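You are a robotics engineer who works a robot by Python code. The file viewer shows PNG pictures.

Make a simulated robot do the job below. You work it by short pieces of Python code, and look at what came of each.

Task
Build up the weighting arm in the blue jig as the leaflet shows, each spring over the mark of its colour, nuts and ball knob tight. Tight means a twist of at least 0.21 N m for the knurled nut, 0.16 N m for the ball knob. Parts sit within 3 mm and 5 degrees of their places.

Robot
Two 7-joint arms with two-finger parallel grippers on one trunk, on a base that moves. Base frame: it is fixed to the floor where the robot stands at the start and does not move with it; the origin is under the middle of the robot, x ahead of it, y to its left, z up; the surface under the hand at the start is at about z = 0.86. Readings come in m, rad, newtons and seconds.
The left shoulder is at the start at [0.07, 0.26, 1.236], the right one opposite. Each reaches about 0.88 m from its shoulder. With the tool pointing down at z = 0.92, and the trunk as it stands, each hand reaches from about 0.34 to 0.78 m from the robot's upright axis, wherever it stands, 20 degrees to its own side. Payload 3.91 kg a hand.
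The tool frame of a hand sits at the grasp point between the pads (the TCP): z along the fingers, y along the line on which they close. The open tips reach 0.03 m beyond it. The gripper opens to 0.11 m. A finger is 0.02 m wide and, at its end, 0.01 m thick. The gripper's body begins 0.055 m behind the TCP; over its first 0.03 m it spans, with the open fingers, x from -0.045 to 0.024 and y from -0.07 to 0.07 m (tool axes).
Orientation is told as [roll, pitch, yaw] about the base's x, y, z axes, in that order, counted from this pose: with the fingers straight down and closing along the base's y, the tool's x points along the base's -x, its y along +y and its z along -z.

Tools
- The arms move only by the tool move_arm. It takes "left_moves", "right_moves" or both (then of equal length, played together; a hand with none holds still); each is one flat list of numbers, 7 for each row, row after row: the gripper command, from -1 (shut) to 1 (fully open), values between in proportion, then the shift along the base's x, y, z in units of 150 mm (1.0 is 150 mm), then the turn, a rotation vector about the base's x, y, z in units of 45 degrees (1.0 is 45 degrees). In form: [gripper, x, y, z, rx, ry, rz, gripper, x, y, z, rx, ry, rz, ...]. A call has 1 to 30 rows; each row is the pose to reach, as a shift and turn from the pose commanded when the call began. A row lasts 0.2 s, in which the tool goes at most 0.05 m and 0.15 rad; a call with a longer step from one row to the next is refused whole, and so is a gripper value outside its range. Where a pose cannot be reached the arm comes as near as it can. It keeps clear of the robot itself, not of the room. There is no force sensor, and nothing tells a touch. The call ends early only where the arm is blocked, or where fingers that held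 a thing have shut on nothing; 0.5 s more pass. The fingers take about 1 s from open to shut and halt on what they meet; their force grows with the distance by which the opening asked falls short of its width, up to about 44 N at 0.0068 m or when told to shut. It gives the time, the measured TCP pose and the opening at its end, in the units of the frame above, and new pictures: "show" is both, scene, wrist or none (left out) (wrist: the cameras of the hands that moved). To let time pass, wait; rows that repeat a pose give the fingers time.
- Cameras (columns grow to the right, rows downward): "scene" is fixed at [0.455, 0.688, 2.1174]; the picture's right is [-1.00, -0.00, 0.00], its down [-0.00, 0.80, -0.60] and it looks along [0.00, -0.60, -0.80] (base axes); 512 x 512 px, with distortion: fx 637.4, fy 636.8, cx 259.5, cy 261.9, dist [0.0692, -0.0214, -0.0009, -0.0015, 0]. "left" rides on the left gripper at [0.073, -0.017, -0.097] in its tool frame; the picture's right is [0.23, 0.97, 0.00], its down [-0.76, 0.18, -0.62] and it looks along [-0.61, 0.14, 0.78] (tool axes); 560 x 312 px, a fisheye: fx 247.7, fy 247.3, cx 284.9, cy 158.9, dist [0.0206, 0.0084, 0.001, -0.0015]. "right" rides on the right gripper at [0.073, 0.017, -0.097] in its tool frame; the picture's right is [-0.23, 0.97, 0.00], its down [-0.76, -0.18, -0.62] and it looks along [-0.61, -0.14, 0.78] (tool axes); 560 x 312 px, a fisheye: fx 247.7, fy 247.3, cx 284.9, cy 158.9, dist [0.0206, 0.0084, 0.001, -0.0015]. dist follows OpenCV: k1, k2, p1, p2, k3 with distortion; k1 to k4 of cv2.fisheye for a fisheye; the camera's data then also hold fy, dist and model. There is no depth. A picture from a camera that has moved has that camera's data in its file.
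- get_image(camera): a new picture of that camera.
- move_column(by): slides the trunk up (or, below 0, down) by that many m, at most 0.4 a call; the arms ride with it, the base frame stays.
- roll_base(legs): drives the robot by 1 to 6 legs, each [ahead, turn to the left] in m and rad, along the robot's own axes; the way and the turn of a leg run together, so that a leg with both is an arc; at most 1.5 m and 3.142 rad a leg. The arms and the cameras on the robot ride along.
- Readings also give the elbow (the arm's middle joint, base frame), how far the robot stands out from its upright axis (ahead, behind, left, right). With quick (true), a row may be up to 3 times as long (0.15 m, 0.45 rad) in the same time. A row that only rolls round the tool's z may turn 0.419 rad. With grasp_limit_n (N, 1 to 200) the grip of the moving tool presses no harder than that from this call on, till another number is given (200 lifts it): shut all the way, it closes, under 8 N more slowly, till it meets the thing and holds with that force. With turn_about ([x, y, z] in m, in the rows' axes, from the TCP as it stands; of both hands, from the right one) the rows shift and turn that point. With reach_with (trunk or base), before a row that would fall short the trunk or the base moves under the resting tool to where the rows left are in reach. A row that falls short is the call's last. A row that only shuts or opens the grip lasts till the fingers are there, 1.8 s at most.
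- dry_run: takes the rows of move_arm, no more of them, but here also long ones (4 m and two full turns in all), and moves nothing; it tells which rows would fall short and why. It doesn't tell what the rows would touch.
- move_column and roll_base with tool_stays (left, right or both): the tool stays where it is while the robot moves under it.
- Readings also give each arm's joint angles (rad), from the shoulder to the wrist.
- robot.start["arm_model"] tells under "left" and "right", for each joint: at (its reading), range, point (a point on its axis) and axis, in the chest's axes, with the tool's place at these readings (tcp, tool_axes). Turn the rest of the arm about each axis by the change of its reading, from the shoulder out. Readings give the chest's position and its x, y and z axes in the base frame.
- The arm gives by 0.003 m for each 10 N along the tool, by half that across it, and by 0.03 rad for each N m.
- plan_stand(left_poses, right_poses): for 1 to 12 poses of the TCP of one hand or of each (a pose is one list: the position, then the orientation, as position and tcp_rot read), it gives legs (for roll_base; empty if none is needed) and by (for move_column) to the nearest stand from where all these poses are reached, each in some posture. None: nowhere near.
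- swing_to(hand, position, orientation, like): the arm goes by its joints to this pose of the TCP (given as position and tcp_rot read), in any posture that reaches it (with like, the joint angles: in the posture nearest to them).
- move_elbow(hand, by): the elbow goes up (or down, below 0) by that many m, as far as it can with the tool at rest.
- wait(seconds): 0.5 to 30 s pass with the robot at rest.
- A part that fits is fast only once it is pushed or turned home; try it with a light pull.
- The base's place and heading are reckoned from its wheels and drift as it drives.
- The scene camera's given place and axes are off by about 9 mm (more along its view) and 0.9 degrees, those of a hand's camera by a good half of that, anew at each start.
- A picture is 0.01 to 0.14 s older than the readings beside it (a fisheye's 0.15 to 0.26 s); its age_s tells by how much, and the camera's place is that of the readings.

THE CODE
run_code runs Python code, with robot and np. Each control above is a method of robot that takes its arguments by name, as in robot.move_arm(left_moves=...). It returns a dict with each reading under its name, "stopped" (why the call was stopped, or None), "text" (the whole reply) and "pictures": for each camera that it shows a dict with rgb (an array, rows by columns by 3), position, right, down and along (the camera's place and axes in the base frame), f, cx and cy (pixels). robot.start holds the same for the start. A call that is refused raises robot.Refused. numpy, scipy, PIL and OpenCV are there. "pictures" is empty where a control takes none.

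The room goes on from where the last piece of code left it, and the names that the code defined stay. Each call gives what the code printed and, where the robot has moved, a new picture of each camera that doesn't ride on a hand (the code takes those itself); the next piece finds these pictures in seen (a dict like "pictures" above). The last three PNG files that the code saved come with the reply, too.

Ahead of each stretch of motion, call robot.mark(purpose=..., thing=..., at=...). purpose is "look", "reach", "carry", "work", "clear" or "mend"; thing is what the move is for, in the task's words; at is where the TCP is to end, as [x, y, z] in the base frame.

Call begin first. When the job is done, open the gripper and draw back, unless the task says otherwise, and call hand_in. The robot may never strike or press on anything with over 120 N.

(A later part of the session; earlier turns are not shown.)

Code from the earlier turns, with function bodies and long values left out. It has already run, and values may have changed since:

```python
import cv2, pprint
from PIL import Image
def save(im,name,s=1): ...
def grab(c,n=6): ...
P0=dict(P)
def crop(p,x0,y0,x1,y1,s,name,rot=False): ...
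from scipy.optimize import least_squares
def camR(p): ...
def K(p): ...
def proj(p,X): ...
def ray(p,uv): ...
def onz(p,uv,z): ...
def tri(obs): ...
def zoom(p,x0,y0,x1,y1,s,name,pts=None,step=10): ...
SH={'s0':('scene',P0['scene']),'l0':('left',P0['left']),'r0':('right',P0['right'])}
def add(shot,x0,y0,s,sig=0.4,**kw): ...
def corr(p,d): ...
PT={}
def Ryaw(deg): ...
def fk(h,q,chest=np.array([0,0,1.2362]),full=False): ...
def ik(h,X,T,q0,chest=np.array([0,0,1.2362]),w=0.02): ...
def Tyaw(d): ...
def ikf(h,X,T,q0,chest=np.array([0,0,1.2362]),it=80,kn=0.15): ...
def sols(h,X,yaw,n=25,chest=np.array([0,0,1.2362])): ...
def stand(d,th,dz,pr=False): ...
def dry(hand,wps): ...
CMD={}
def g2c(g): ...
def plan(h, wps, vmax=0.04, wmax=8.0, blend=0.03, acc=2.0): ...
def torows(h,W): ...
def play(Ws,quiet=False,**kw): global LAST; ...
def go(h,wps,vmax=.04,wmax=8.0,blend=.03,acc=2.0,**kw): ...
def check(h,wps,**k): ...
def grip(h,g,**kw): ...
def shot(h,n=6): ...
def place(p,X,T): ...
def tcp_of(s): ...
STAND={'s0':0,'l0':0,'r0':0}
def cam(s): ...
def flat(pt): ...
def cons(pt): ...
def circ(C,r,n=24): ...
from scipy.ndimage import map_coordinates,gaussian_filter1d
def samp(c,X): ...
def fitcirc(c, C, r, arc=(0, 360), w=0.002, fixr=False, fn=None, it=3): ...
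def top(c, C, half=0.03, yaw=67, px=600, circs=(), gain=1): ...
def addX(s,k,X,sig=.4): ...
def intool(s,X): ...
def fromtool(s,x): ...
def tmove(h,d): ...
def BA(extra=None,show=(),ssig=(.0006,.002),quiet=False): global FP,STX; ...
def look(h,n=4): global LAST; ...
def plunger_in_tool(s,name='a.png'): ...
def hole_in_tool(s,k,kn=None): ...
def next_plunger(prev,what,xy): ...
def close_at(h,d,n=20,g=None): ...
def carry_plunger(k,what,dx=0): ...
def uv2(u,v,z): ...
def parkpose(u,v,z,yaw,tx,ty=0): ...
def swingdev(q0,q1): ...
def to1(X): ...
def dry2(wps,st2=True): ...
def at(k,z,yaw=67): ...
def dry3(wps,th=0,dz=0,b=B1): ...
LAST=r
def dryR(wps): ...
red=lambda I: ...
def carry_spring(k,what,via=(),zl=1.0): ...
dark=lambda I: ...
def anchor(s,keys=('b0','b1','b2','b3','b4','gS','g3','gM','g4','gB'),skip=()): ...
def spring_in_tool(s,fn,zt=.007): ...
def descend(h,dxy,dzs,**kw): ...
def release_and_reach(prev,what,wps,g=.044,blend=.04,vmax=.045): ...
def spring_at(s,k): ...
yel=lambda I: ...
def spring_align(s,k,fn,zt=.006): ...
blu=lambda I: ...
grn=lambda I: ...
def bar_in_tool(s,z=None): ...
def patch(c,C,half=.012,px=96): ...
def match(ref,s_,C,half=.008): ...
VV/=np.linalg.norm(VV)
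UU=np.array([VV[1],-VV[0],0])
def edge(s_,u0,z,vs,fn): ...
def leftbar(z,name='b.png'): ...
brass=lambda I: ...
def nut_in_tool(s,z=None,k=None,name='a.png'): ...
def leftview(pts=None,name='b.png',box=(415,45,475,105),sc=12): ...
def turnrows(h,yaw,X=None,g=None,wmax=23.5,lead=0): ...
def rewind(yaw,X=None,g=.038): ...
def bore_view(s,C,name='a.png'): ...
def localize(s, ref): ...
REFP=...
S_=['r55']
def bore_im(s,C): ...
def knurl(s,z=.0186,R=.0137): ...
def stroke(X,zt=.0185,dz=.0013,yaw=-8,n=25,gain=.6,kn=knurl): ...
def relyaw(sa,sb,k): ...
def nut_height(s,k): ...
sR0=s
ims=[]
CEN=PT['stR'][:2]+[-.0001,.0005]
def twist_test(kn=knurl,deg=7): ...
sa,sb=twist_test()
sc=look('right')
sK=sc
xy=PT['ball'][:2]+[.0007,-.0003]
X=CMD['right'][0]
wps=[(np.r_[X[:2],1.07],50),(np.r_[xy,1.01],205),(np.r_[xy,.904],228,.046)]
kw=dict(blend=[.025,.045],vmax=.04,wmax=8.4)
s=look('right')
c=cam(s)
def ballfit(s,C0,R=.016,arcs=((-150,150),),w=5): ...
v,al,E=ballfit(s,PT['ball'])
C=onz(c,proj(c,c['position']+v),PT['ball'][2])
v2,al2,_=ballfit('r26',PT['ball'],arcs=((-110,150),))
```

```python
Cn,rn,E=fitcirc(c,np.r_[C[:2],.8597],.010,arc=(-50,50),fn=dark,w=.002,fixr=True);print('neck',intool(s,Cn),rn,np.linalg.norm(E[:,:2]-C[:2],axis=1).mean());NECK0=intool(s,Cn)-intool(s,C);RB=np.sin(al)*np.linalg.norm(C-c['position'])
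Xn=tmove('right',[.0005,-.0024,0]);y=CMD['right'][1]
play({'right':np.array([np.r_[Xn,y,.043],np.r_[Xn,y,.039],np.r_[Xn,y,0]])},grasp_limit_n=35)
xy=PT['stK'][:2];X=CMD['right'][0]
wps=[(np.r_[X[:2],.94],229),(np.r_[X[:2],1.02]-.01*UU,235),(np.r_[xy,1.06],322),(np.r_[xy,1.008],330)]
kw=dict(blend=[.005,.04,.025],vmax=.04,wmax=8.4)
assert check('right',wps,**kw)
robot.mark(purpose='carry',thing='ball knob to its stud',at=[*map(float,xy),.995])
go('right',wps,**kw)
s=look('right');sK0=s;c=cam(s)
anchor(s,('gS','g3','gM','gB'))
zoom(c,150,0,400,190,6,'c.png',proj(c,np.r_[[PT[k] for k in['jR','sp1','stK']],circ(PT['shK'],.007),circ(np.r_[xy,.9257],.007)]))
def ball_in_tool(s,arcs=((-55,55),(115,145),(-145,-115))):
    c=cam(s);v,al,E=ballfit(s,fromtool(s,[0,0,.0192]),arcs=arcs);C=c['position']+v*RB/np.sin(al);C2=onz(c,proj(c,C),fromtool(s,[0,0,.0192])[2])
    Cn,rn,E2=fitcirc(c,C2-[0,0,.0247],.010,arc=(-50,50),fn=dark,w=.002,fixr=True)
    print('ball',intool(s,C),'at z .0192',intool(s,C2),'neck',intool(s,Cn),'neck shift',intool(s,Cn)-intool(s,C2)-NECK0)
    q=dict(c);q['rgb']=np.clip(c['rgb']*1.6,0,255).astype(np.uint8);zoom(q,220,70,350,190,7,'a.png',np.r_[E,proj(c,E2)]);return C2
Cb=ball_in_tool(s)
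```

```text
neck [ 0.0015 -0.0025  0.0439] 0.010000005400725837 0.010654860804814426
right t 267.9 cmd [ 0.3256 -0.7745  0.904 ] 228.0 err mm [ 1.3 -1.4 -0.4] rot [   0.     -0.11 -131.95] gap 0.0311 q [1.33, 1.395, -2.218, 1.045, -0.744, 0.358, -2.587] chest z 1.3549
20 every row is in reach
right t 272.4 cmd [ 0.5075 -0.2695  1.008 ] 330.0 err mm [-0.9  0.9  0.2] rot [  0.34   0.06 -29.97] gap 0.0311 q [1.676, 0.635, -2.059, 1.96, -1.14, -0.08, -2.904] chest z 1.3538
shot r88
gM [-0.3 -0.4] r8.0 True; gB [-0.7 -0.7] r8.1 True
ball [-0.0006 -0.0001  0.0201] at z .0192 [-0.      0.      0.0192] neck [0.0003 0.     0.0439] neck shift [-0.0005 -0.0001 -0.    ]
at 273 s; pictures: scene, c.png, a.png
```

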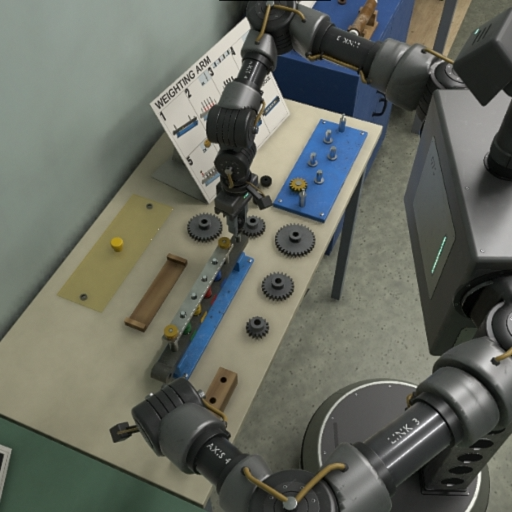

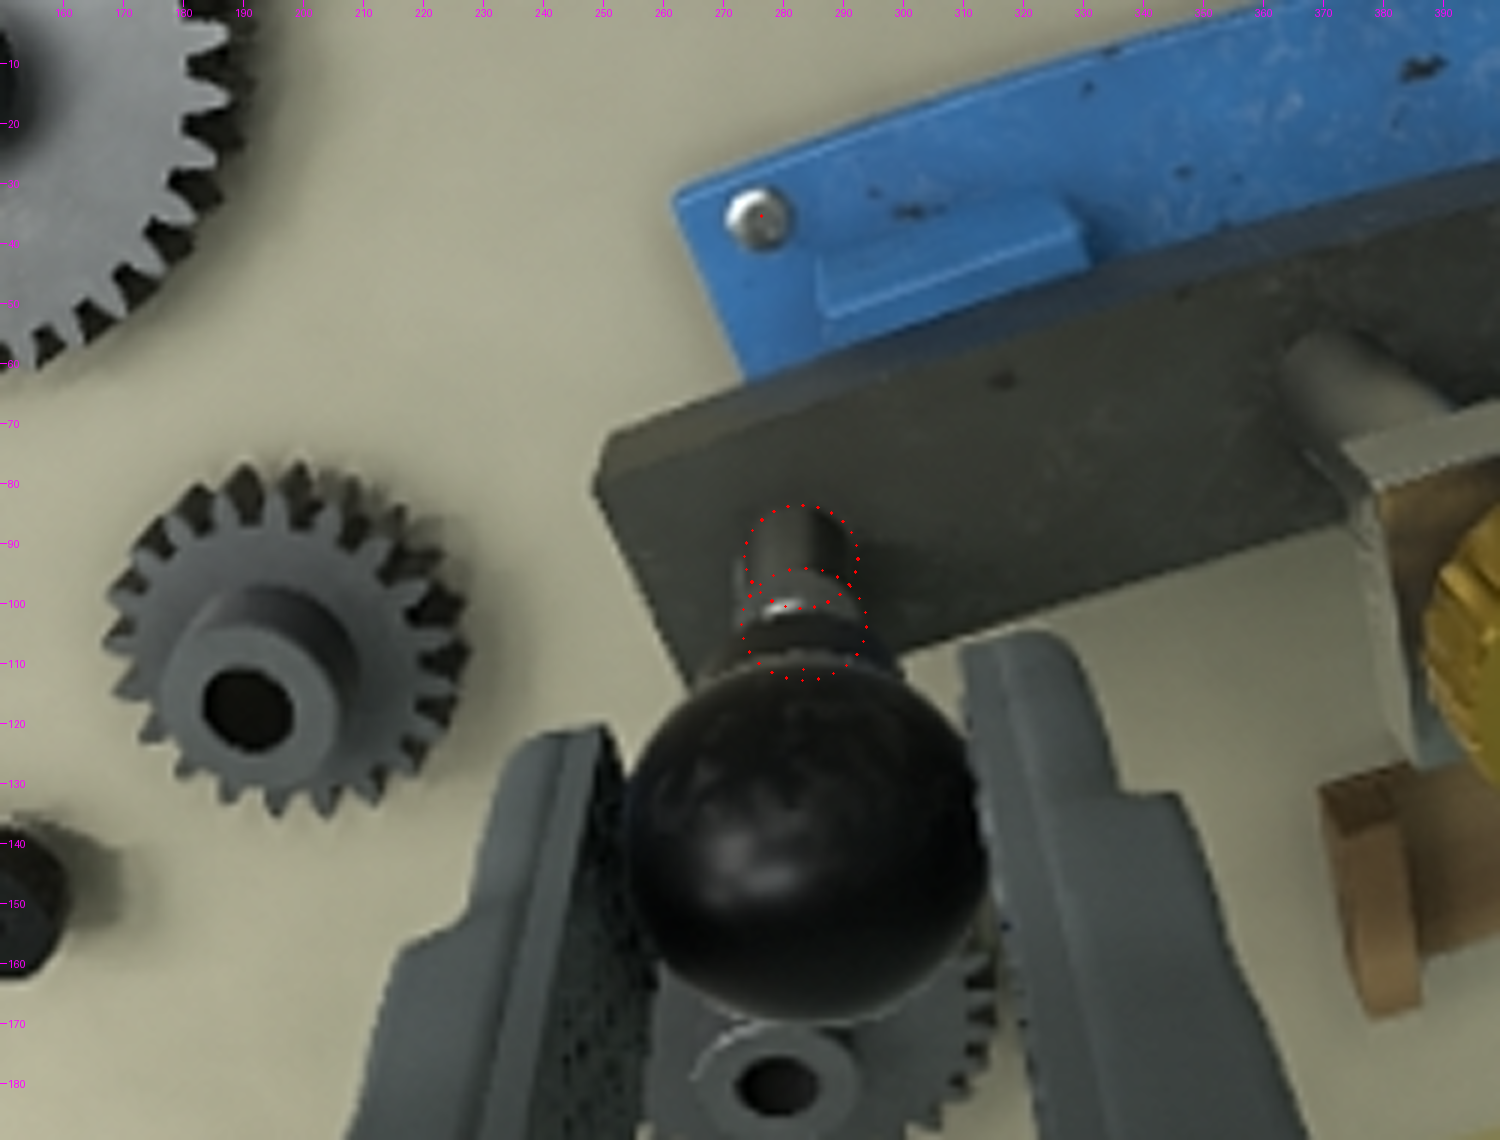

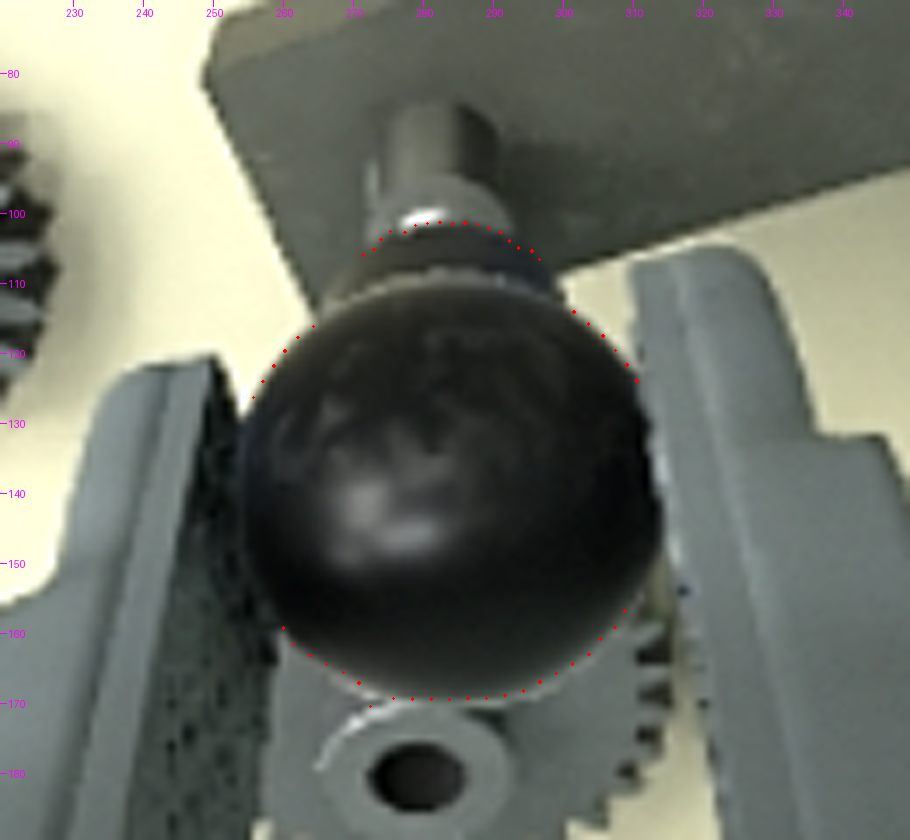

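```python
add(s,150,0,6,sig=.35,jR=(759,219),g4=(777,1086))
c=cam(s);C,r,E=fitcirc(c,PT['shK'],.007,arc=(-80,70),w=.002,fn=lambda I:-I.sum(-1));print(C-PT['shK'],r)
STAND[sK]=2;c2=cam(sK);anchor(sK,('g4','gS'))
C2,r2,E=fitcirc(c2,PT['shK'],.007,w=.002,fn=lambda I:-I.sum(-1));print(C2-PT['shK'],r2);addX(sK,'shK',C2,.3)
C,r,E=fitcirc(c,C,r2,arc=(-80,70),w=.0015,fn=lambda I:-I.sum(-1),fixr=True);addX(s,'shK',C,.3)
def cons2(pt): return cons(pt)+list((pt['shK']-pt['stK'])[:2]/.0001)
BA(cons2,['stK','shK'],quiet=True);c=cam(s)
print('stud',intool(s,PT['stK']),intool(s,PT['shK']))
save(np.hstack([top(c,PT['shK'],.016,330,500,circs=[circ(PT['shK'],r2,36),circ(PT['shK'],.004,36)],gain=1.8),top(cam(sK),PT['shK'],.016,33,500,circs=[circ(PT['shK'],r2,36),circ(PT['stK'],.0035,36)],gain=1.5)]),'a.png')
```

```text
[-0.0004 -0.0009  0.    ] 0.00718080253700171
g4 [-0.7  0.7] r8.1 True; gS [-0.1  0.4] r8.1 True
[-0.0005 -0.0004  0.    ] 0.0070847688636748035
cost 71.7 565 FP [-0.0003  0.0008 -0.0002] stand [-0.0002  0.0015  0.003   0.0005 -0.0005 -0.0029]
left [ 0.0014  0.0023  0.0017  0.0066  0.0007 -0.0002] [0.0003 0.0005 0.0007 0.0016 0.0016 0.0014]
right [-0.0003 -0.0039  0.008  -0.004   0.0067  0.0072] [0.0002 0.0005 0.0007 0.0013 0.0011 0.001 ]
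r86 [ 0.4  0.2  0.1  0.2 -0.3 -0.7] 
r88 [ 0.2  0.3  0.   0.1 -1.1  0.1] 
stK [ 0.5073 -0.2697  0.9559] [0.3 0.3 1. ]
shK [ 0.5072 -0.2696  0.9457] [0.3 0.3 1. ]
stud [-0.0005 -0.0009  0.0525] [-0.0005 -0.0009  0.0627]
at 273 s; pictures: a.png
```

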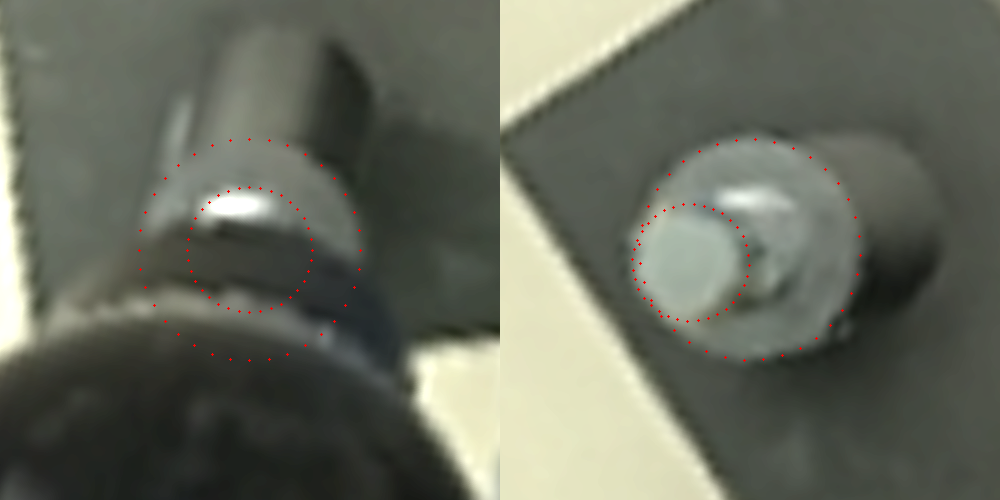

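```python
REFP[sK0]=[(PT['jR'],.008),(PT['gM'],.013),(onz(c,(386.5,10.8),.8675),.005),(onz(c,(316.7,62.7),.9257),.005),(onz(c,(250,76),.92),.008),(np.r_[PT['stR'][:2],1.0003],.012),(PT['tB']-[0,0,.003],.009),(PT['k2'],.018),(PT['psN'],.008),(PT['bg'],.012)]
descend('right',(-.0001,-.0008),[.003,.006,.008,.01,.0115])
s=look('right');localize(s,sK0);Cb=ball_in_tool(s);print(Cb,intool(s,PT['stK']))
```

```text
right t 274.2 cmd [ 0.5072 -0.2702  0.9965] 330.0 err mm [-0.2  0.3 -0.6] rot [  0.34   0.06 -29.97] gap 0.0311 q [1.651, 0.634, -2.065, 1.943, -1.124, -0.098, -2.92] chest z 1.3537
shot r89
localized 10 2.2 tcp [ 0.5069 -0.2698  0.9966]
ball [-0.0007 -0.0001  0.0203] at z .0192 [-0.      0.      0.0192] neck [0.0005 0.0002 0.0439] neck shift [-0.0002  0.0001 -0.    ]
[ 0.507  -0.2697  0.9774] [-0.0002  0.0001  0.0407]
at 275 s; pictures: scene, a.png
```

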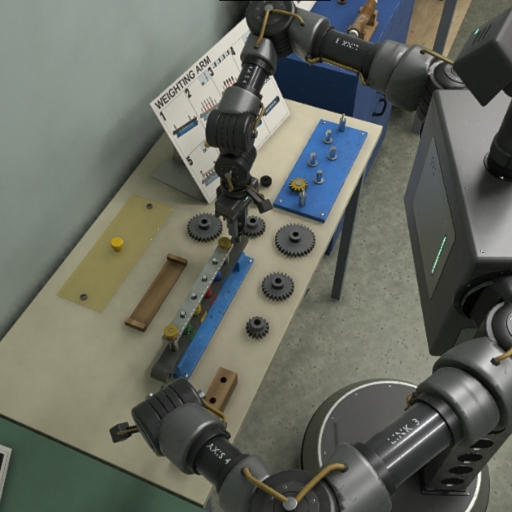

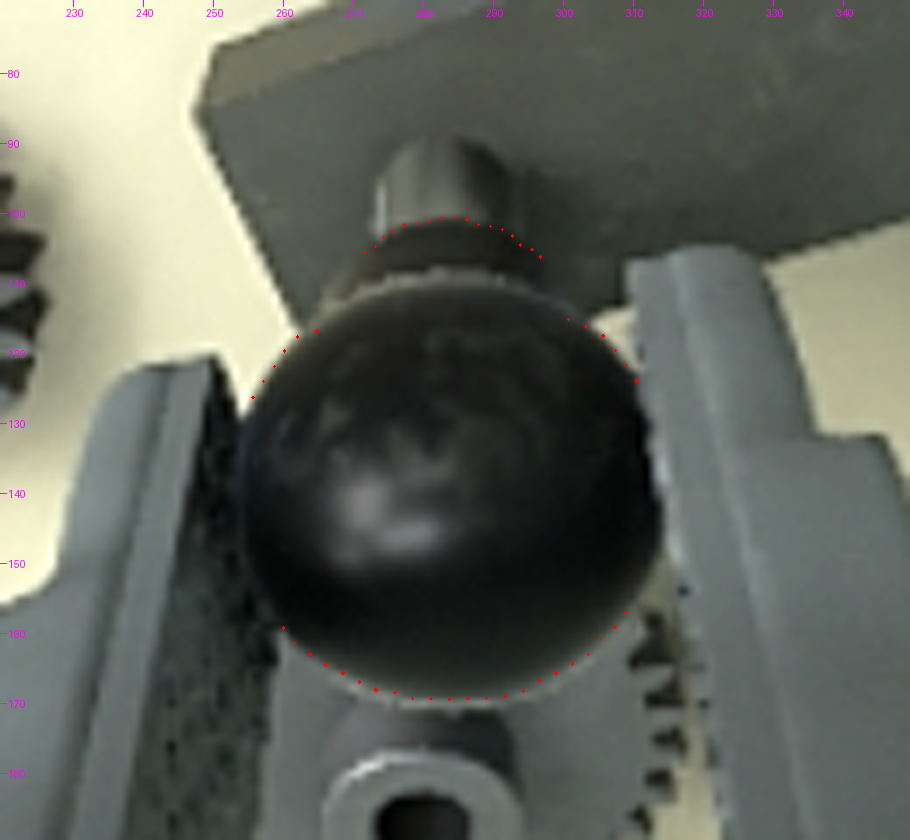

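```python
CEN=PT['stK'][:2]+[0,-.0003]
robot.mark(purpose='work',thing='ball knob: screw it down',at=[*map(float,CEN),.99])
save_=list(CMD['right']);pre=np.array([np.r_[CEN,z,330,0] for z in(.9945,.9928)])
CMD['right']=[pre[-1,:3],330];W=np.r_[pre,turnrows('right',-5,np.r_[CEN,.9916])];CMD['right']=save_
t=robot.dry_run(right_moves=torows('right',W))['text'];assert 'every row' in t,t
play({'right':W});s=shot('right',3);Cb=ball_in_tool(s);print(Cb)
assert np.abs(intool(s,Cb)[:2]).max()<.002
Image.open('a.png').save('b.png')
rewind(330,g=.042)
def knob_height(s):
    c=cam(s);v,al,E=ballfit(s,fromtool(s,[0,0,.0195]),arcs=((-150,150),));t=((PT['stK']-c['position'])[:2]@v[:2])/(v[:2]@v[:2]);X=c['position']+t*v
    print('ball z',round(X[2],4),'miss',np.round((X-PT['stK'])[:2]*1000,2),'in tool',intool(s,X),'R',t*np.sin(al))
    q=dict(c);q['rgb']=np.clip(c['rgb']*1.6,0,255).astype(np.uint8);zoom(q,220,70,350,190,6,'a.png',E);return X
s=look('right');S_[0]=s;localize(s,sK0);X=knob_height(s)
```

```text
right t 278.8 cmd [ 0.5073 -0.27    0.9916] -5.0 err mm [-1.   0.4  2.5] rot [ 0.11  0.17 -4.81] gap 0.0311 q [1.541, 0.663, -1.899, 1.913, -1.246, -0.131, 2.882] chest z 1.3564
shot r90
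ball [-0.0013 -0.0001  0.0204] at z .0192 [-0.0005  0.      0.0192] neck [ 0.0002 -0.0002  0.0439] neck shift [-0.0001 -0.0003 -0.    ]
[ 0.5074 -0.2696  0.9736]
right t 283.1 cmd [ 0.5073 -0.27    0.9916] 330.0 err mm [-0.3  0.5  1.1] rot [ -0.06  -0.06 -29.97] gap 0.0419 q [1.702, 0.595, -2.176, 1.936, -1.035, -0.08, -2.908] chest z 1.355
shot r91
localized 10 5.0 tcp [ 0.5077 -0.27    0.9923]
ball z 0.9737 miss [0.07 0.07] in tool [0.0005 0.0002 0.0186] R 0.016215861766268637
at 284 s; pictures: scene, b.png, a.png
```

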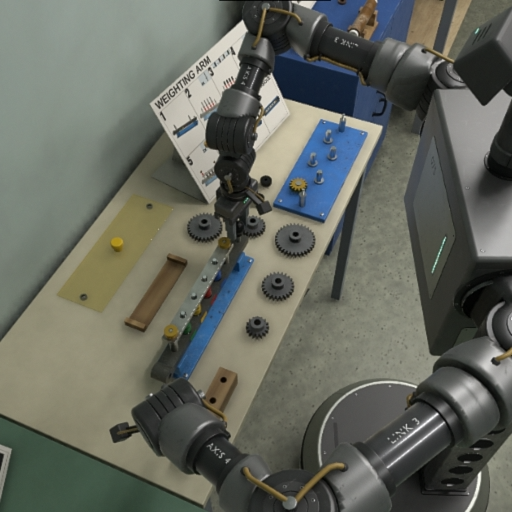

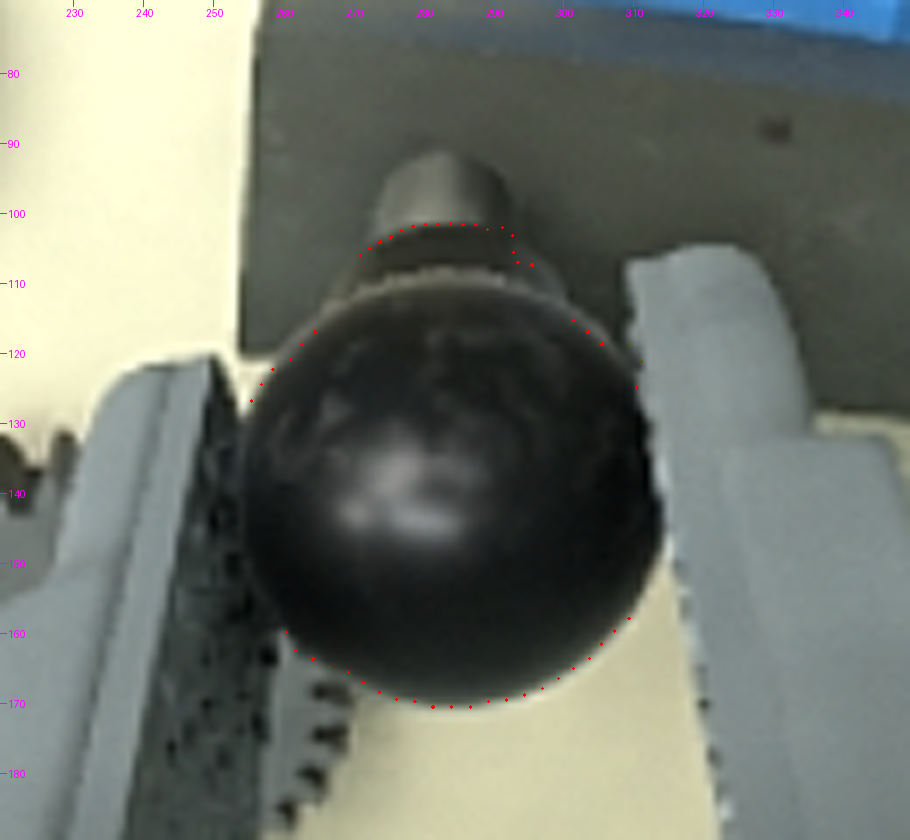

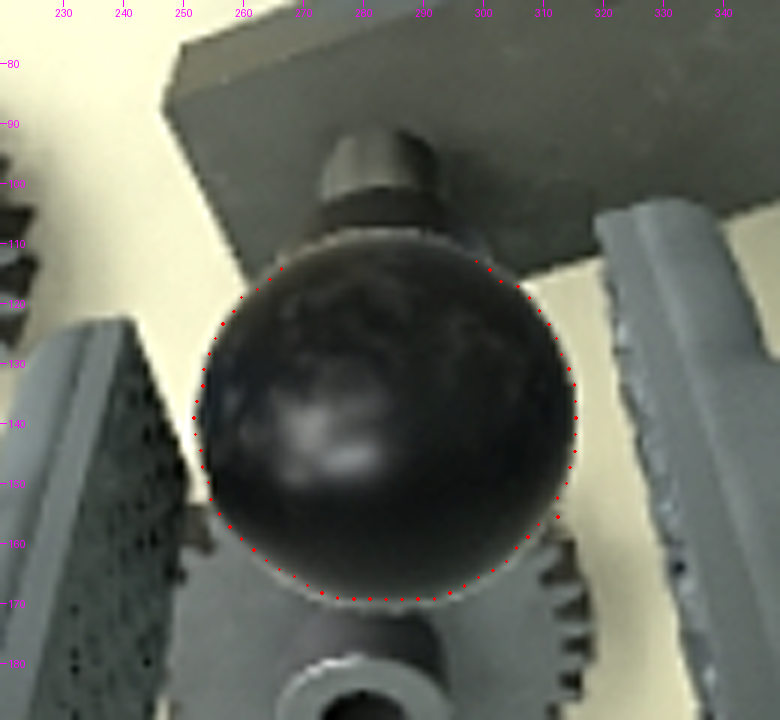

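```python
def ballim(s):
    im=SH[s][1]['rgb'][100:176,246:322].astype(float);m=np.median(im[15:60,15:60]);return cv2.resize(np.clip(im*70/m,0,255).astype(np.uint8),None,fx=5,fy=5,interpolation=cv2.INTER_CUBIC)
ims=[];CEN=PT['stK'][:2]+[-.0001,-.0001]
for i in range(2):
    z0=X[2];s0,s1=stroke(X,zt=.019,dz=.0012,yaw=-5,n=35,kn=None);ims+=[ballim(s0),ballim(s1)]
    if np.degrees(LAST['right_tcp_rot'][2])>-5+.35: print('lag: tight?');break
    rewind(330,g=.042)
    s=look('right');S_[0]=s;localize(s,sK0);X=knob_height(s)
    if z0-X[2]<.0007: break
save(np.hstack(ims),'c.png')
```

```text
shot r92
right t 288.3 cmd [ 0.5072 -0.2698  0.9904] -5.0 err mm [ 0.7 -0.2  0.6] rot [-0.06 -0.06 -5.21] gap 0.0308 q [1.504, 0.667, -1.847, 1.913, -1.288, -0.157, 2.892] chest z 1.355
shot r93
right t 292.4 cmd [ 0.5072 -0.2698  0.9904] 330.0 err mm [0.  0.7 1.1] rot [ -0.06  -0.23 -29.79] gap 0.0419 q [1.719, 0.579, -2.217, 1.939, -1.002, -0.079, -2.897] chest z 1.355
shot r94
localized 10 7.0 tcp [ 0.5076 -0.2691  0.9905]
ball z 0.9726 miss [0.08 0.08] in tool [ 0.     -0.0006  0.0179] R 0.016212212679663992
shot r95
right t 297.6 cmd [ 0.5072 -0.2698  0.9904] -5.0 err mm [-1.   0.2 -0.6] rot [ 0.06  0.17 -5.21] gap 0.031 q [1.522, 0.665, -1.871, 1.916, -1.272, -0.145, 2.894] chest z 1.3536
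shot r96
right t 302.1 cmd [ 0.5072 -0.2698  0.9904] 330.0 err mm [-0.6  1.2 -0.9] rot [ -0.06  -0.29 -29.85] gap 0.0418 q [1.738, 0.569, -2.25, 1.944, -0.974, -0.072, -2.889] chest z 1.3538
shot r97
localized 10 4.4 tcp [ 0.507  -0.2696  0.9905]
ball z 0.9715 miss [-0.04 -0.04] in tool [-0.0001  0.      0.019 ] R 0.016210052291440503
at 303 s; pictures: scene, a.png, c.png
```

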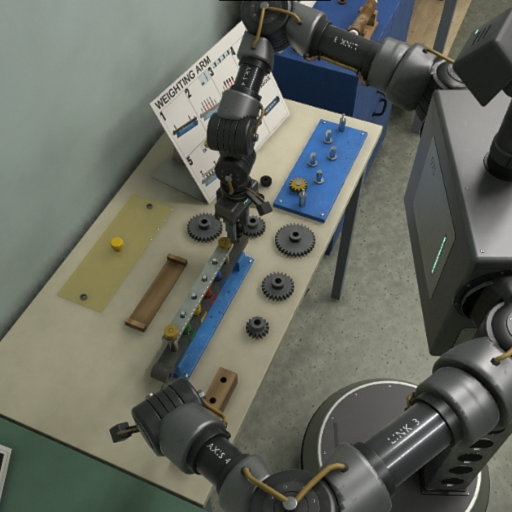

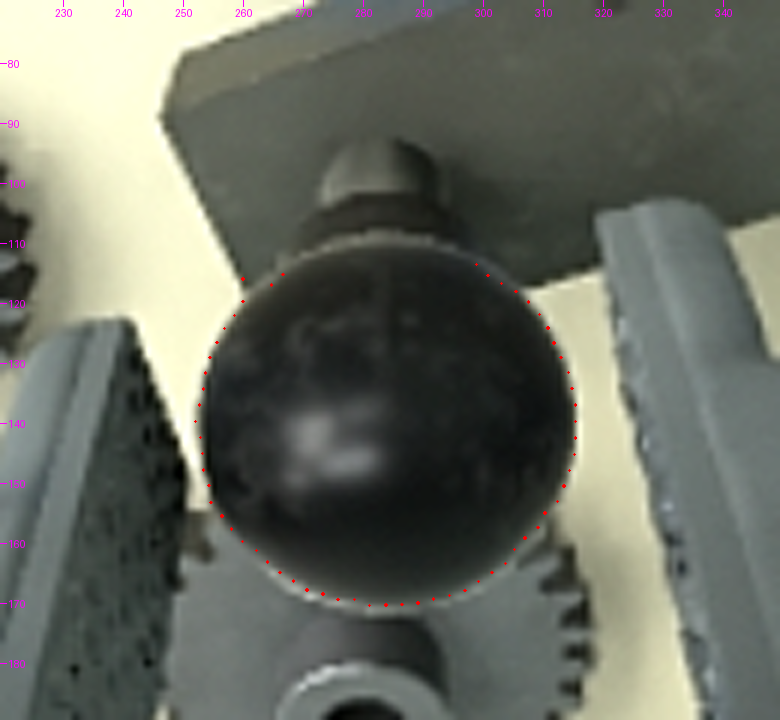

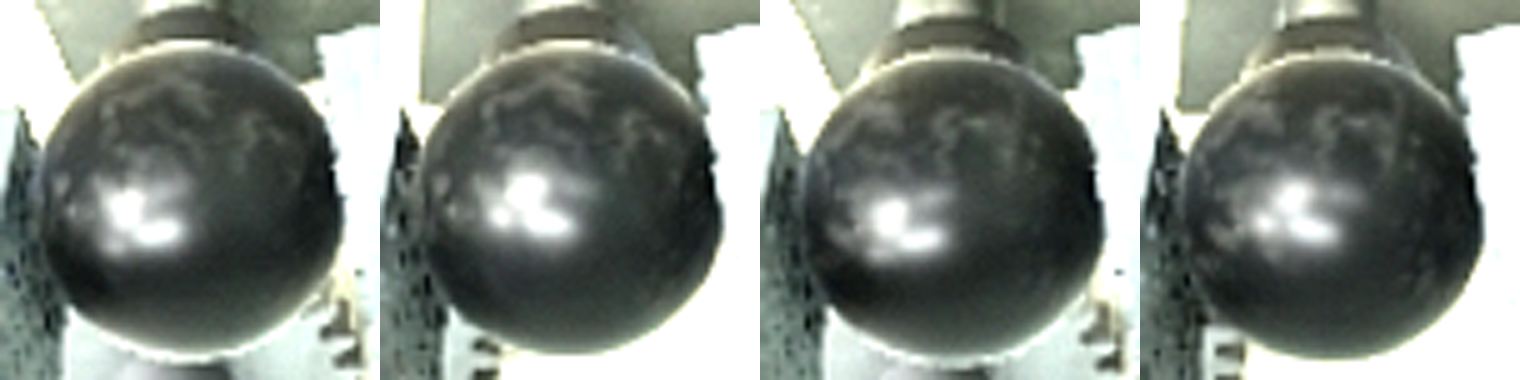

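```python
s0,s1=stroke(X,zt=.019,dz=.0011,yaw=-5,n=44,kn=None)
save(np.hstack([ballim(s0),ballim(s1)]),'c.png')
```

```text
shot r98
right t 307.0 cmd [ 0.5072 -0.2698  0.9893] -5.0 err mm [-0.4  0.2 -1. ] rot [-0.06 -0.23 -5.1 ] gap 0.0302 q [1.539, 0.658, -1.902, 1.916, -1.248, -0.143, 2.896] chest z 1.3536
shot r99
at 307 s; pictures: scene, c.png
```

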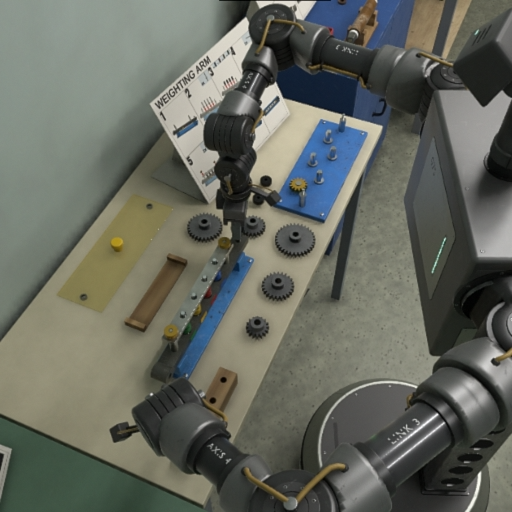

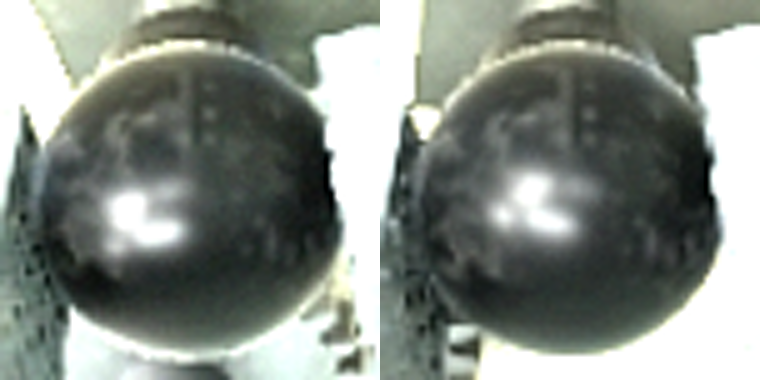

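```python
rewind(330,g=.042)
s=look('right');S_[0]=s;localize(s,sK0);X=knob_height(s)
s0,s1=stroke(X,zt=.019,dz=.0005,yaw=170,n=44,kn=None)
save(np.hstack([ballim(s0),ballim(s1)]),'c.png')
```

```text
right t 311.5 cmd [ 0.5072 -0.2698  0.9893] 330.0 err mm [ 0.8 -0.2  0.6] rot [  0.11  -0.29 -30.02] gap 0.0421 q [1.71, 0.588, -2.201, 1.937, -1.011, -0.082, -2.901] chest z 1.354
shot r100
localized 10 2.6 tcp [ 0.5076 -0.2697  0.9889]
ball z 0.9702 miss [0.07 0.08] in tool [ 0.0004 -0.0001  0.0187] R 0.01618207588994559
shot r101
right t 315.3 cmd [ 0.5072 -0.2698  0.9888] 170.0 err mm [ 0.5 -0.2  1.1] rot [  0.11   0.11 171.66] gap 0.0308 q [1.566, 0.648, -1.958, 1.92, -1.204, -0.14, -0.18] chest z 1.3561
shot r102
at 315 s; pictures: scene, a.png, c.png
```

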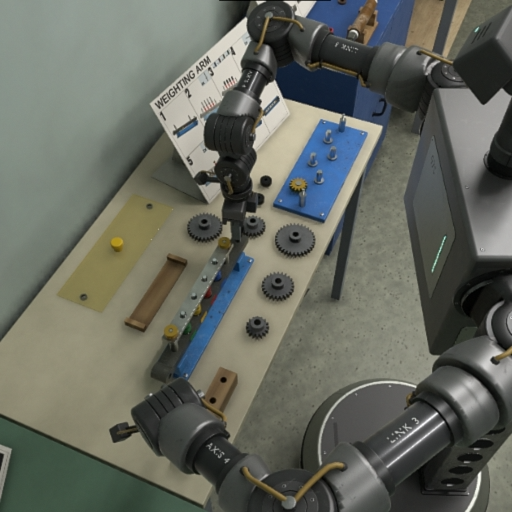

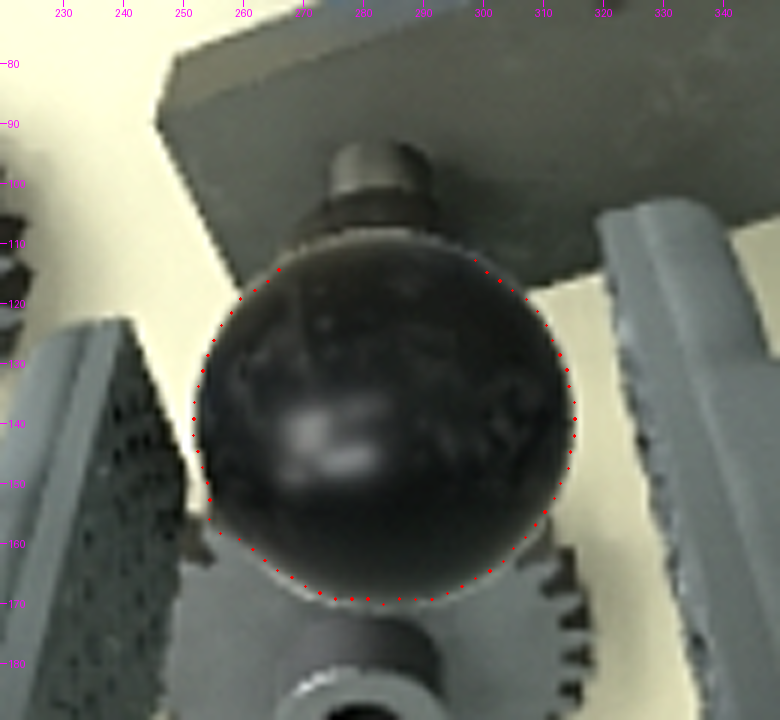

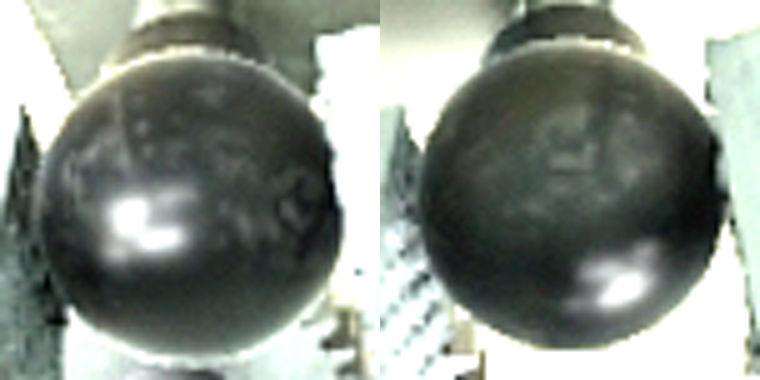

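```python
sb=look('right');print(np.degrees(LAST['right_tcp_rot']))
end=np.r_[CEN,1.12]-.07*UU-.03*VV
robot.mark(purpose='clear',thing='ball knob',at=[*map(float,end)])
grip('right',.046)
sc=look('right');print('spring back',relyaw(sb,sc,None));X=knob_height(sc)
save(cam(sc)['rgb'],'a.png',2.5)
wps=[(np.r_[CEN,1.05],170,.046),(np.r_[CEN,1.09],170,.06),(end,170,.09)]
assert check('right',wps,blend=[.005,.02])
go('right',wps,blend=[.005,.02],grasp_limit_n=200)
s=shot('right');sl=shot('left',8);SF=grab('scene',10)
zoom(SH[sl][1],370,20,500,170,7,'b.png')
save(np.hstack([P0['scene']['rgb'][0:490,30:400],SF['rgb'][0:490,30:400]]),'c.png',2.1)
```

```text
shot r103
[  0.1146   0.1146 171.5436]
right t 316.6 cmd [ 0.5072 -0.2698  0.9888] 170.0 err mm [-1.9 -0.4  0.7] rot [  0.11   0.17 170.17] gap 0.0459 q [1.562, 0.649, -1.957, 1.92, -1.204, -0.141, -0.154] chest z 1.3561
shot r104
localized 9 15.4 tcp [ 0.5062 -0.269   0.9893]
spring back [-0.109   0.1504 -1.4228]
ball z 0.9706 miss [0.28 0.65] in tool [ 0.0013 -0.0003  0.0187] R 0.01629010236954995
7 every row is in reach
right t 319.6 cmd [ 0.431  -0.2702  1.12  ] 170.0 err mm [-0.6 -1.8  0. ] rot [  0.     0.06 170.17] gap 0.0902 q [1.955, 0.721, -1.991, 2.375, -1.255, 0.082, 0.208] chest z 1.3536
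shot r105
shot l106
at 320 s; pictures: scene, a.png, b.png, c.png
```

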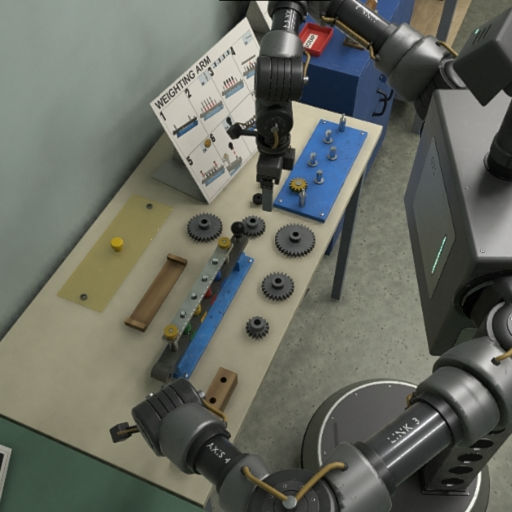

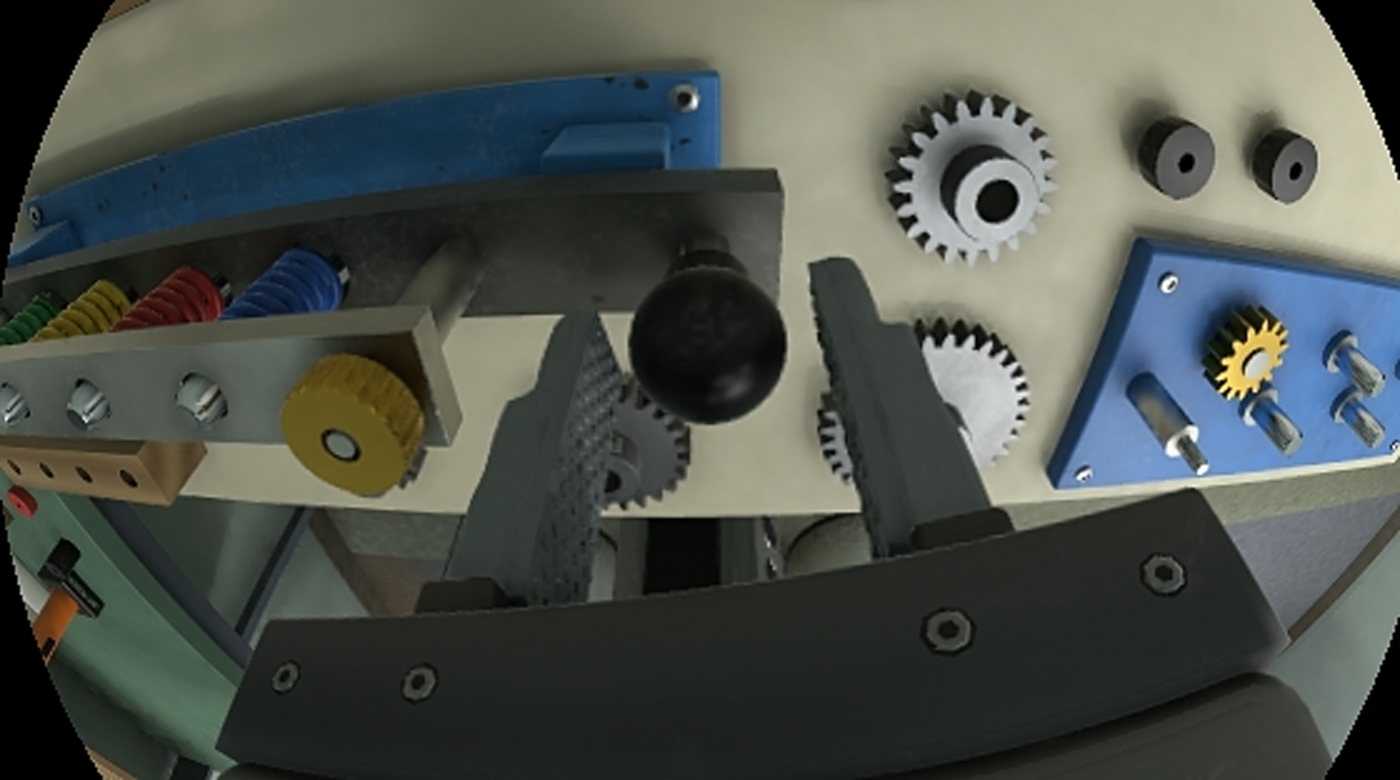

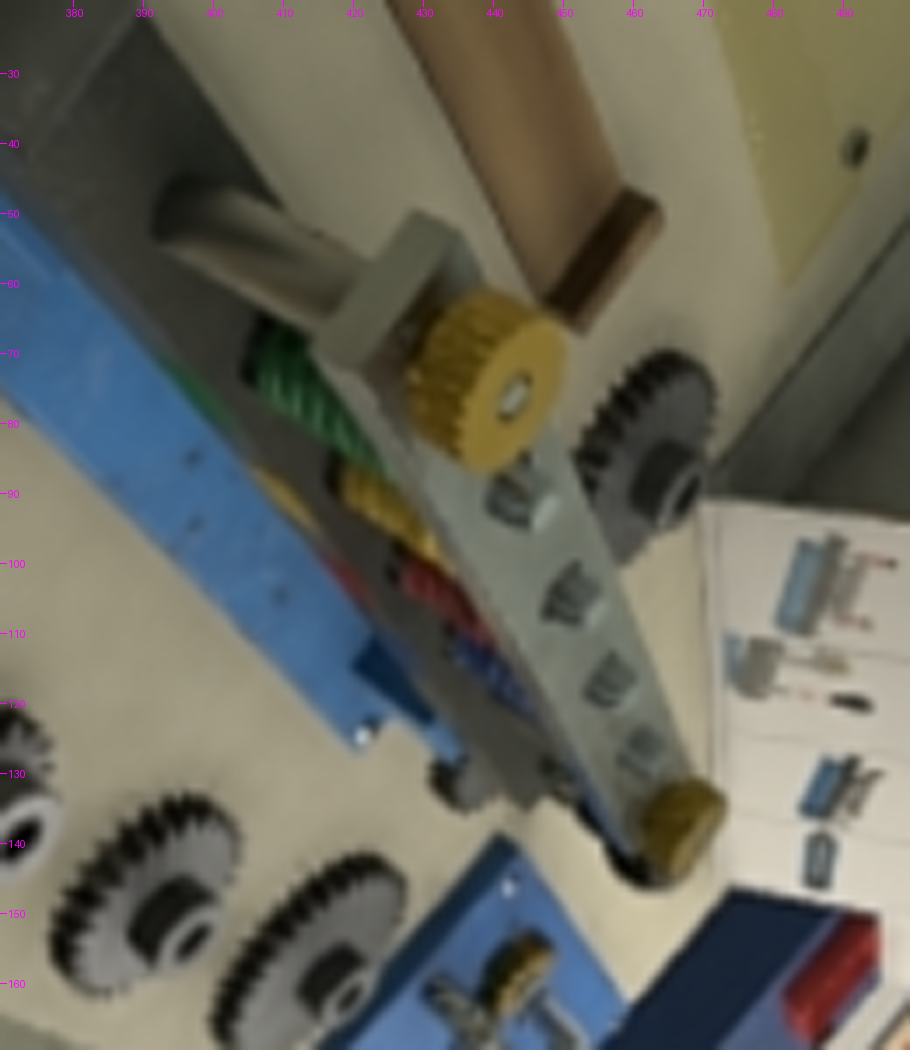

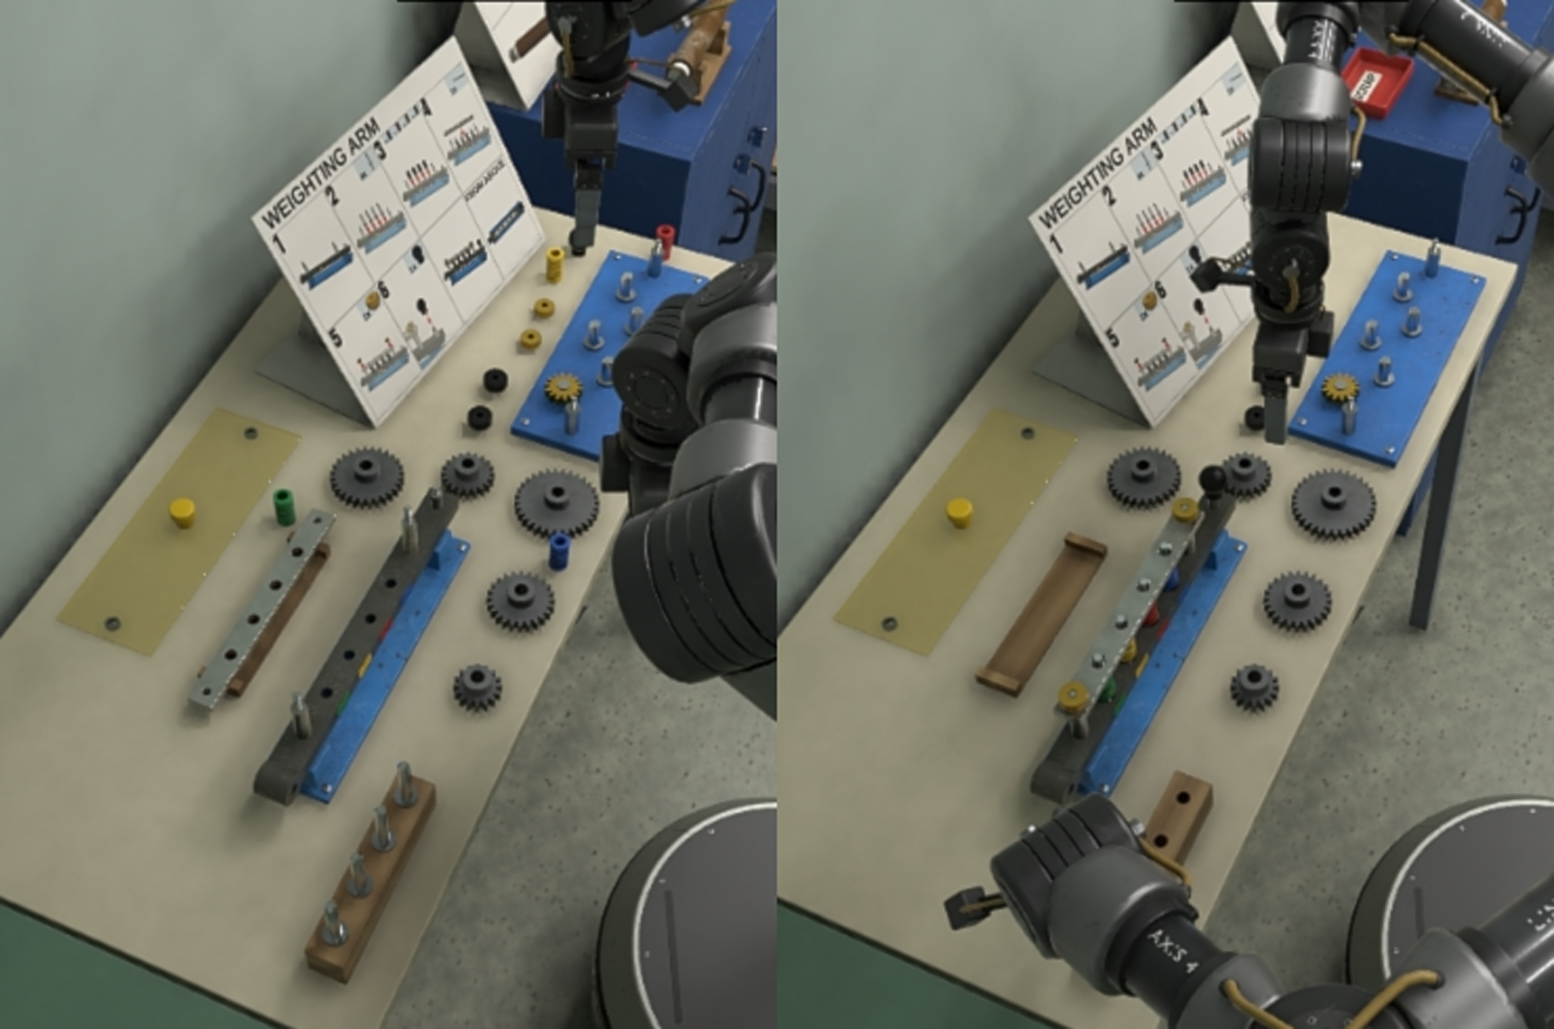

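Request:
hand_in()

```text
Handed in.
```

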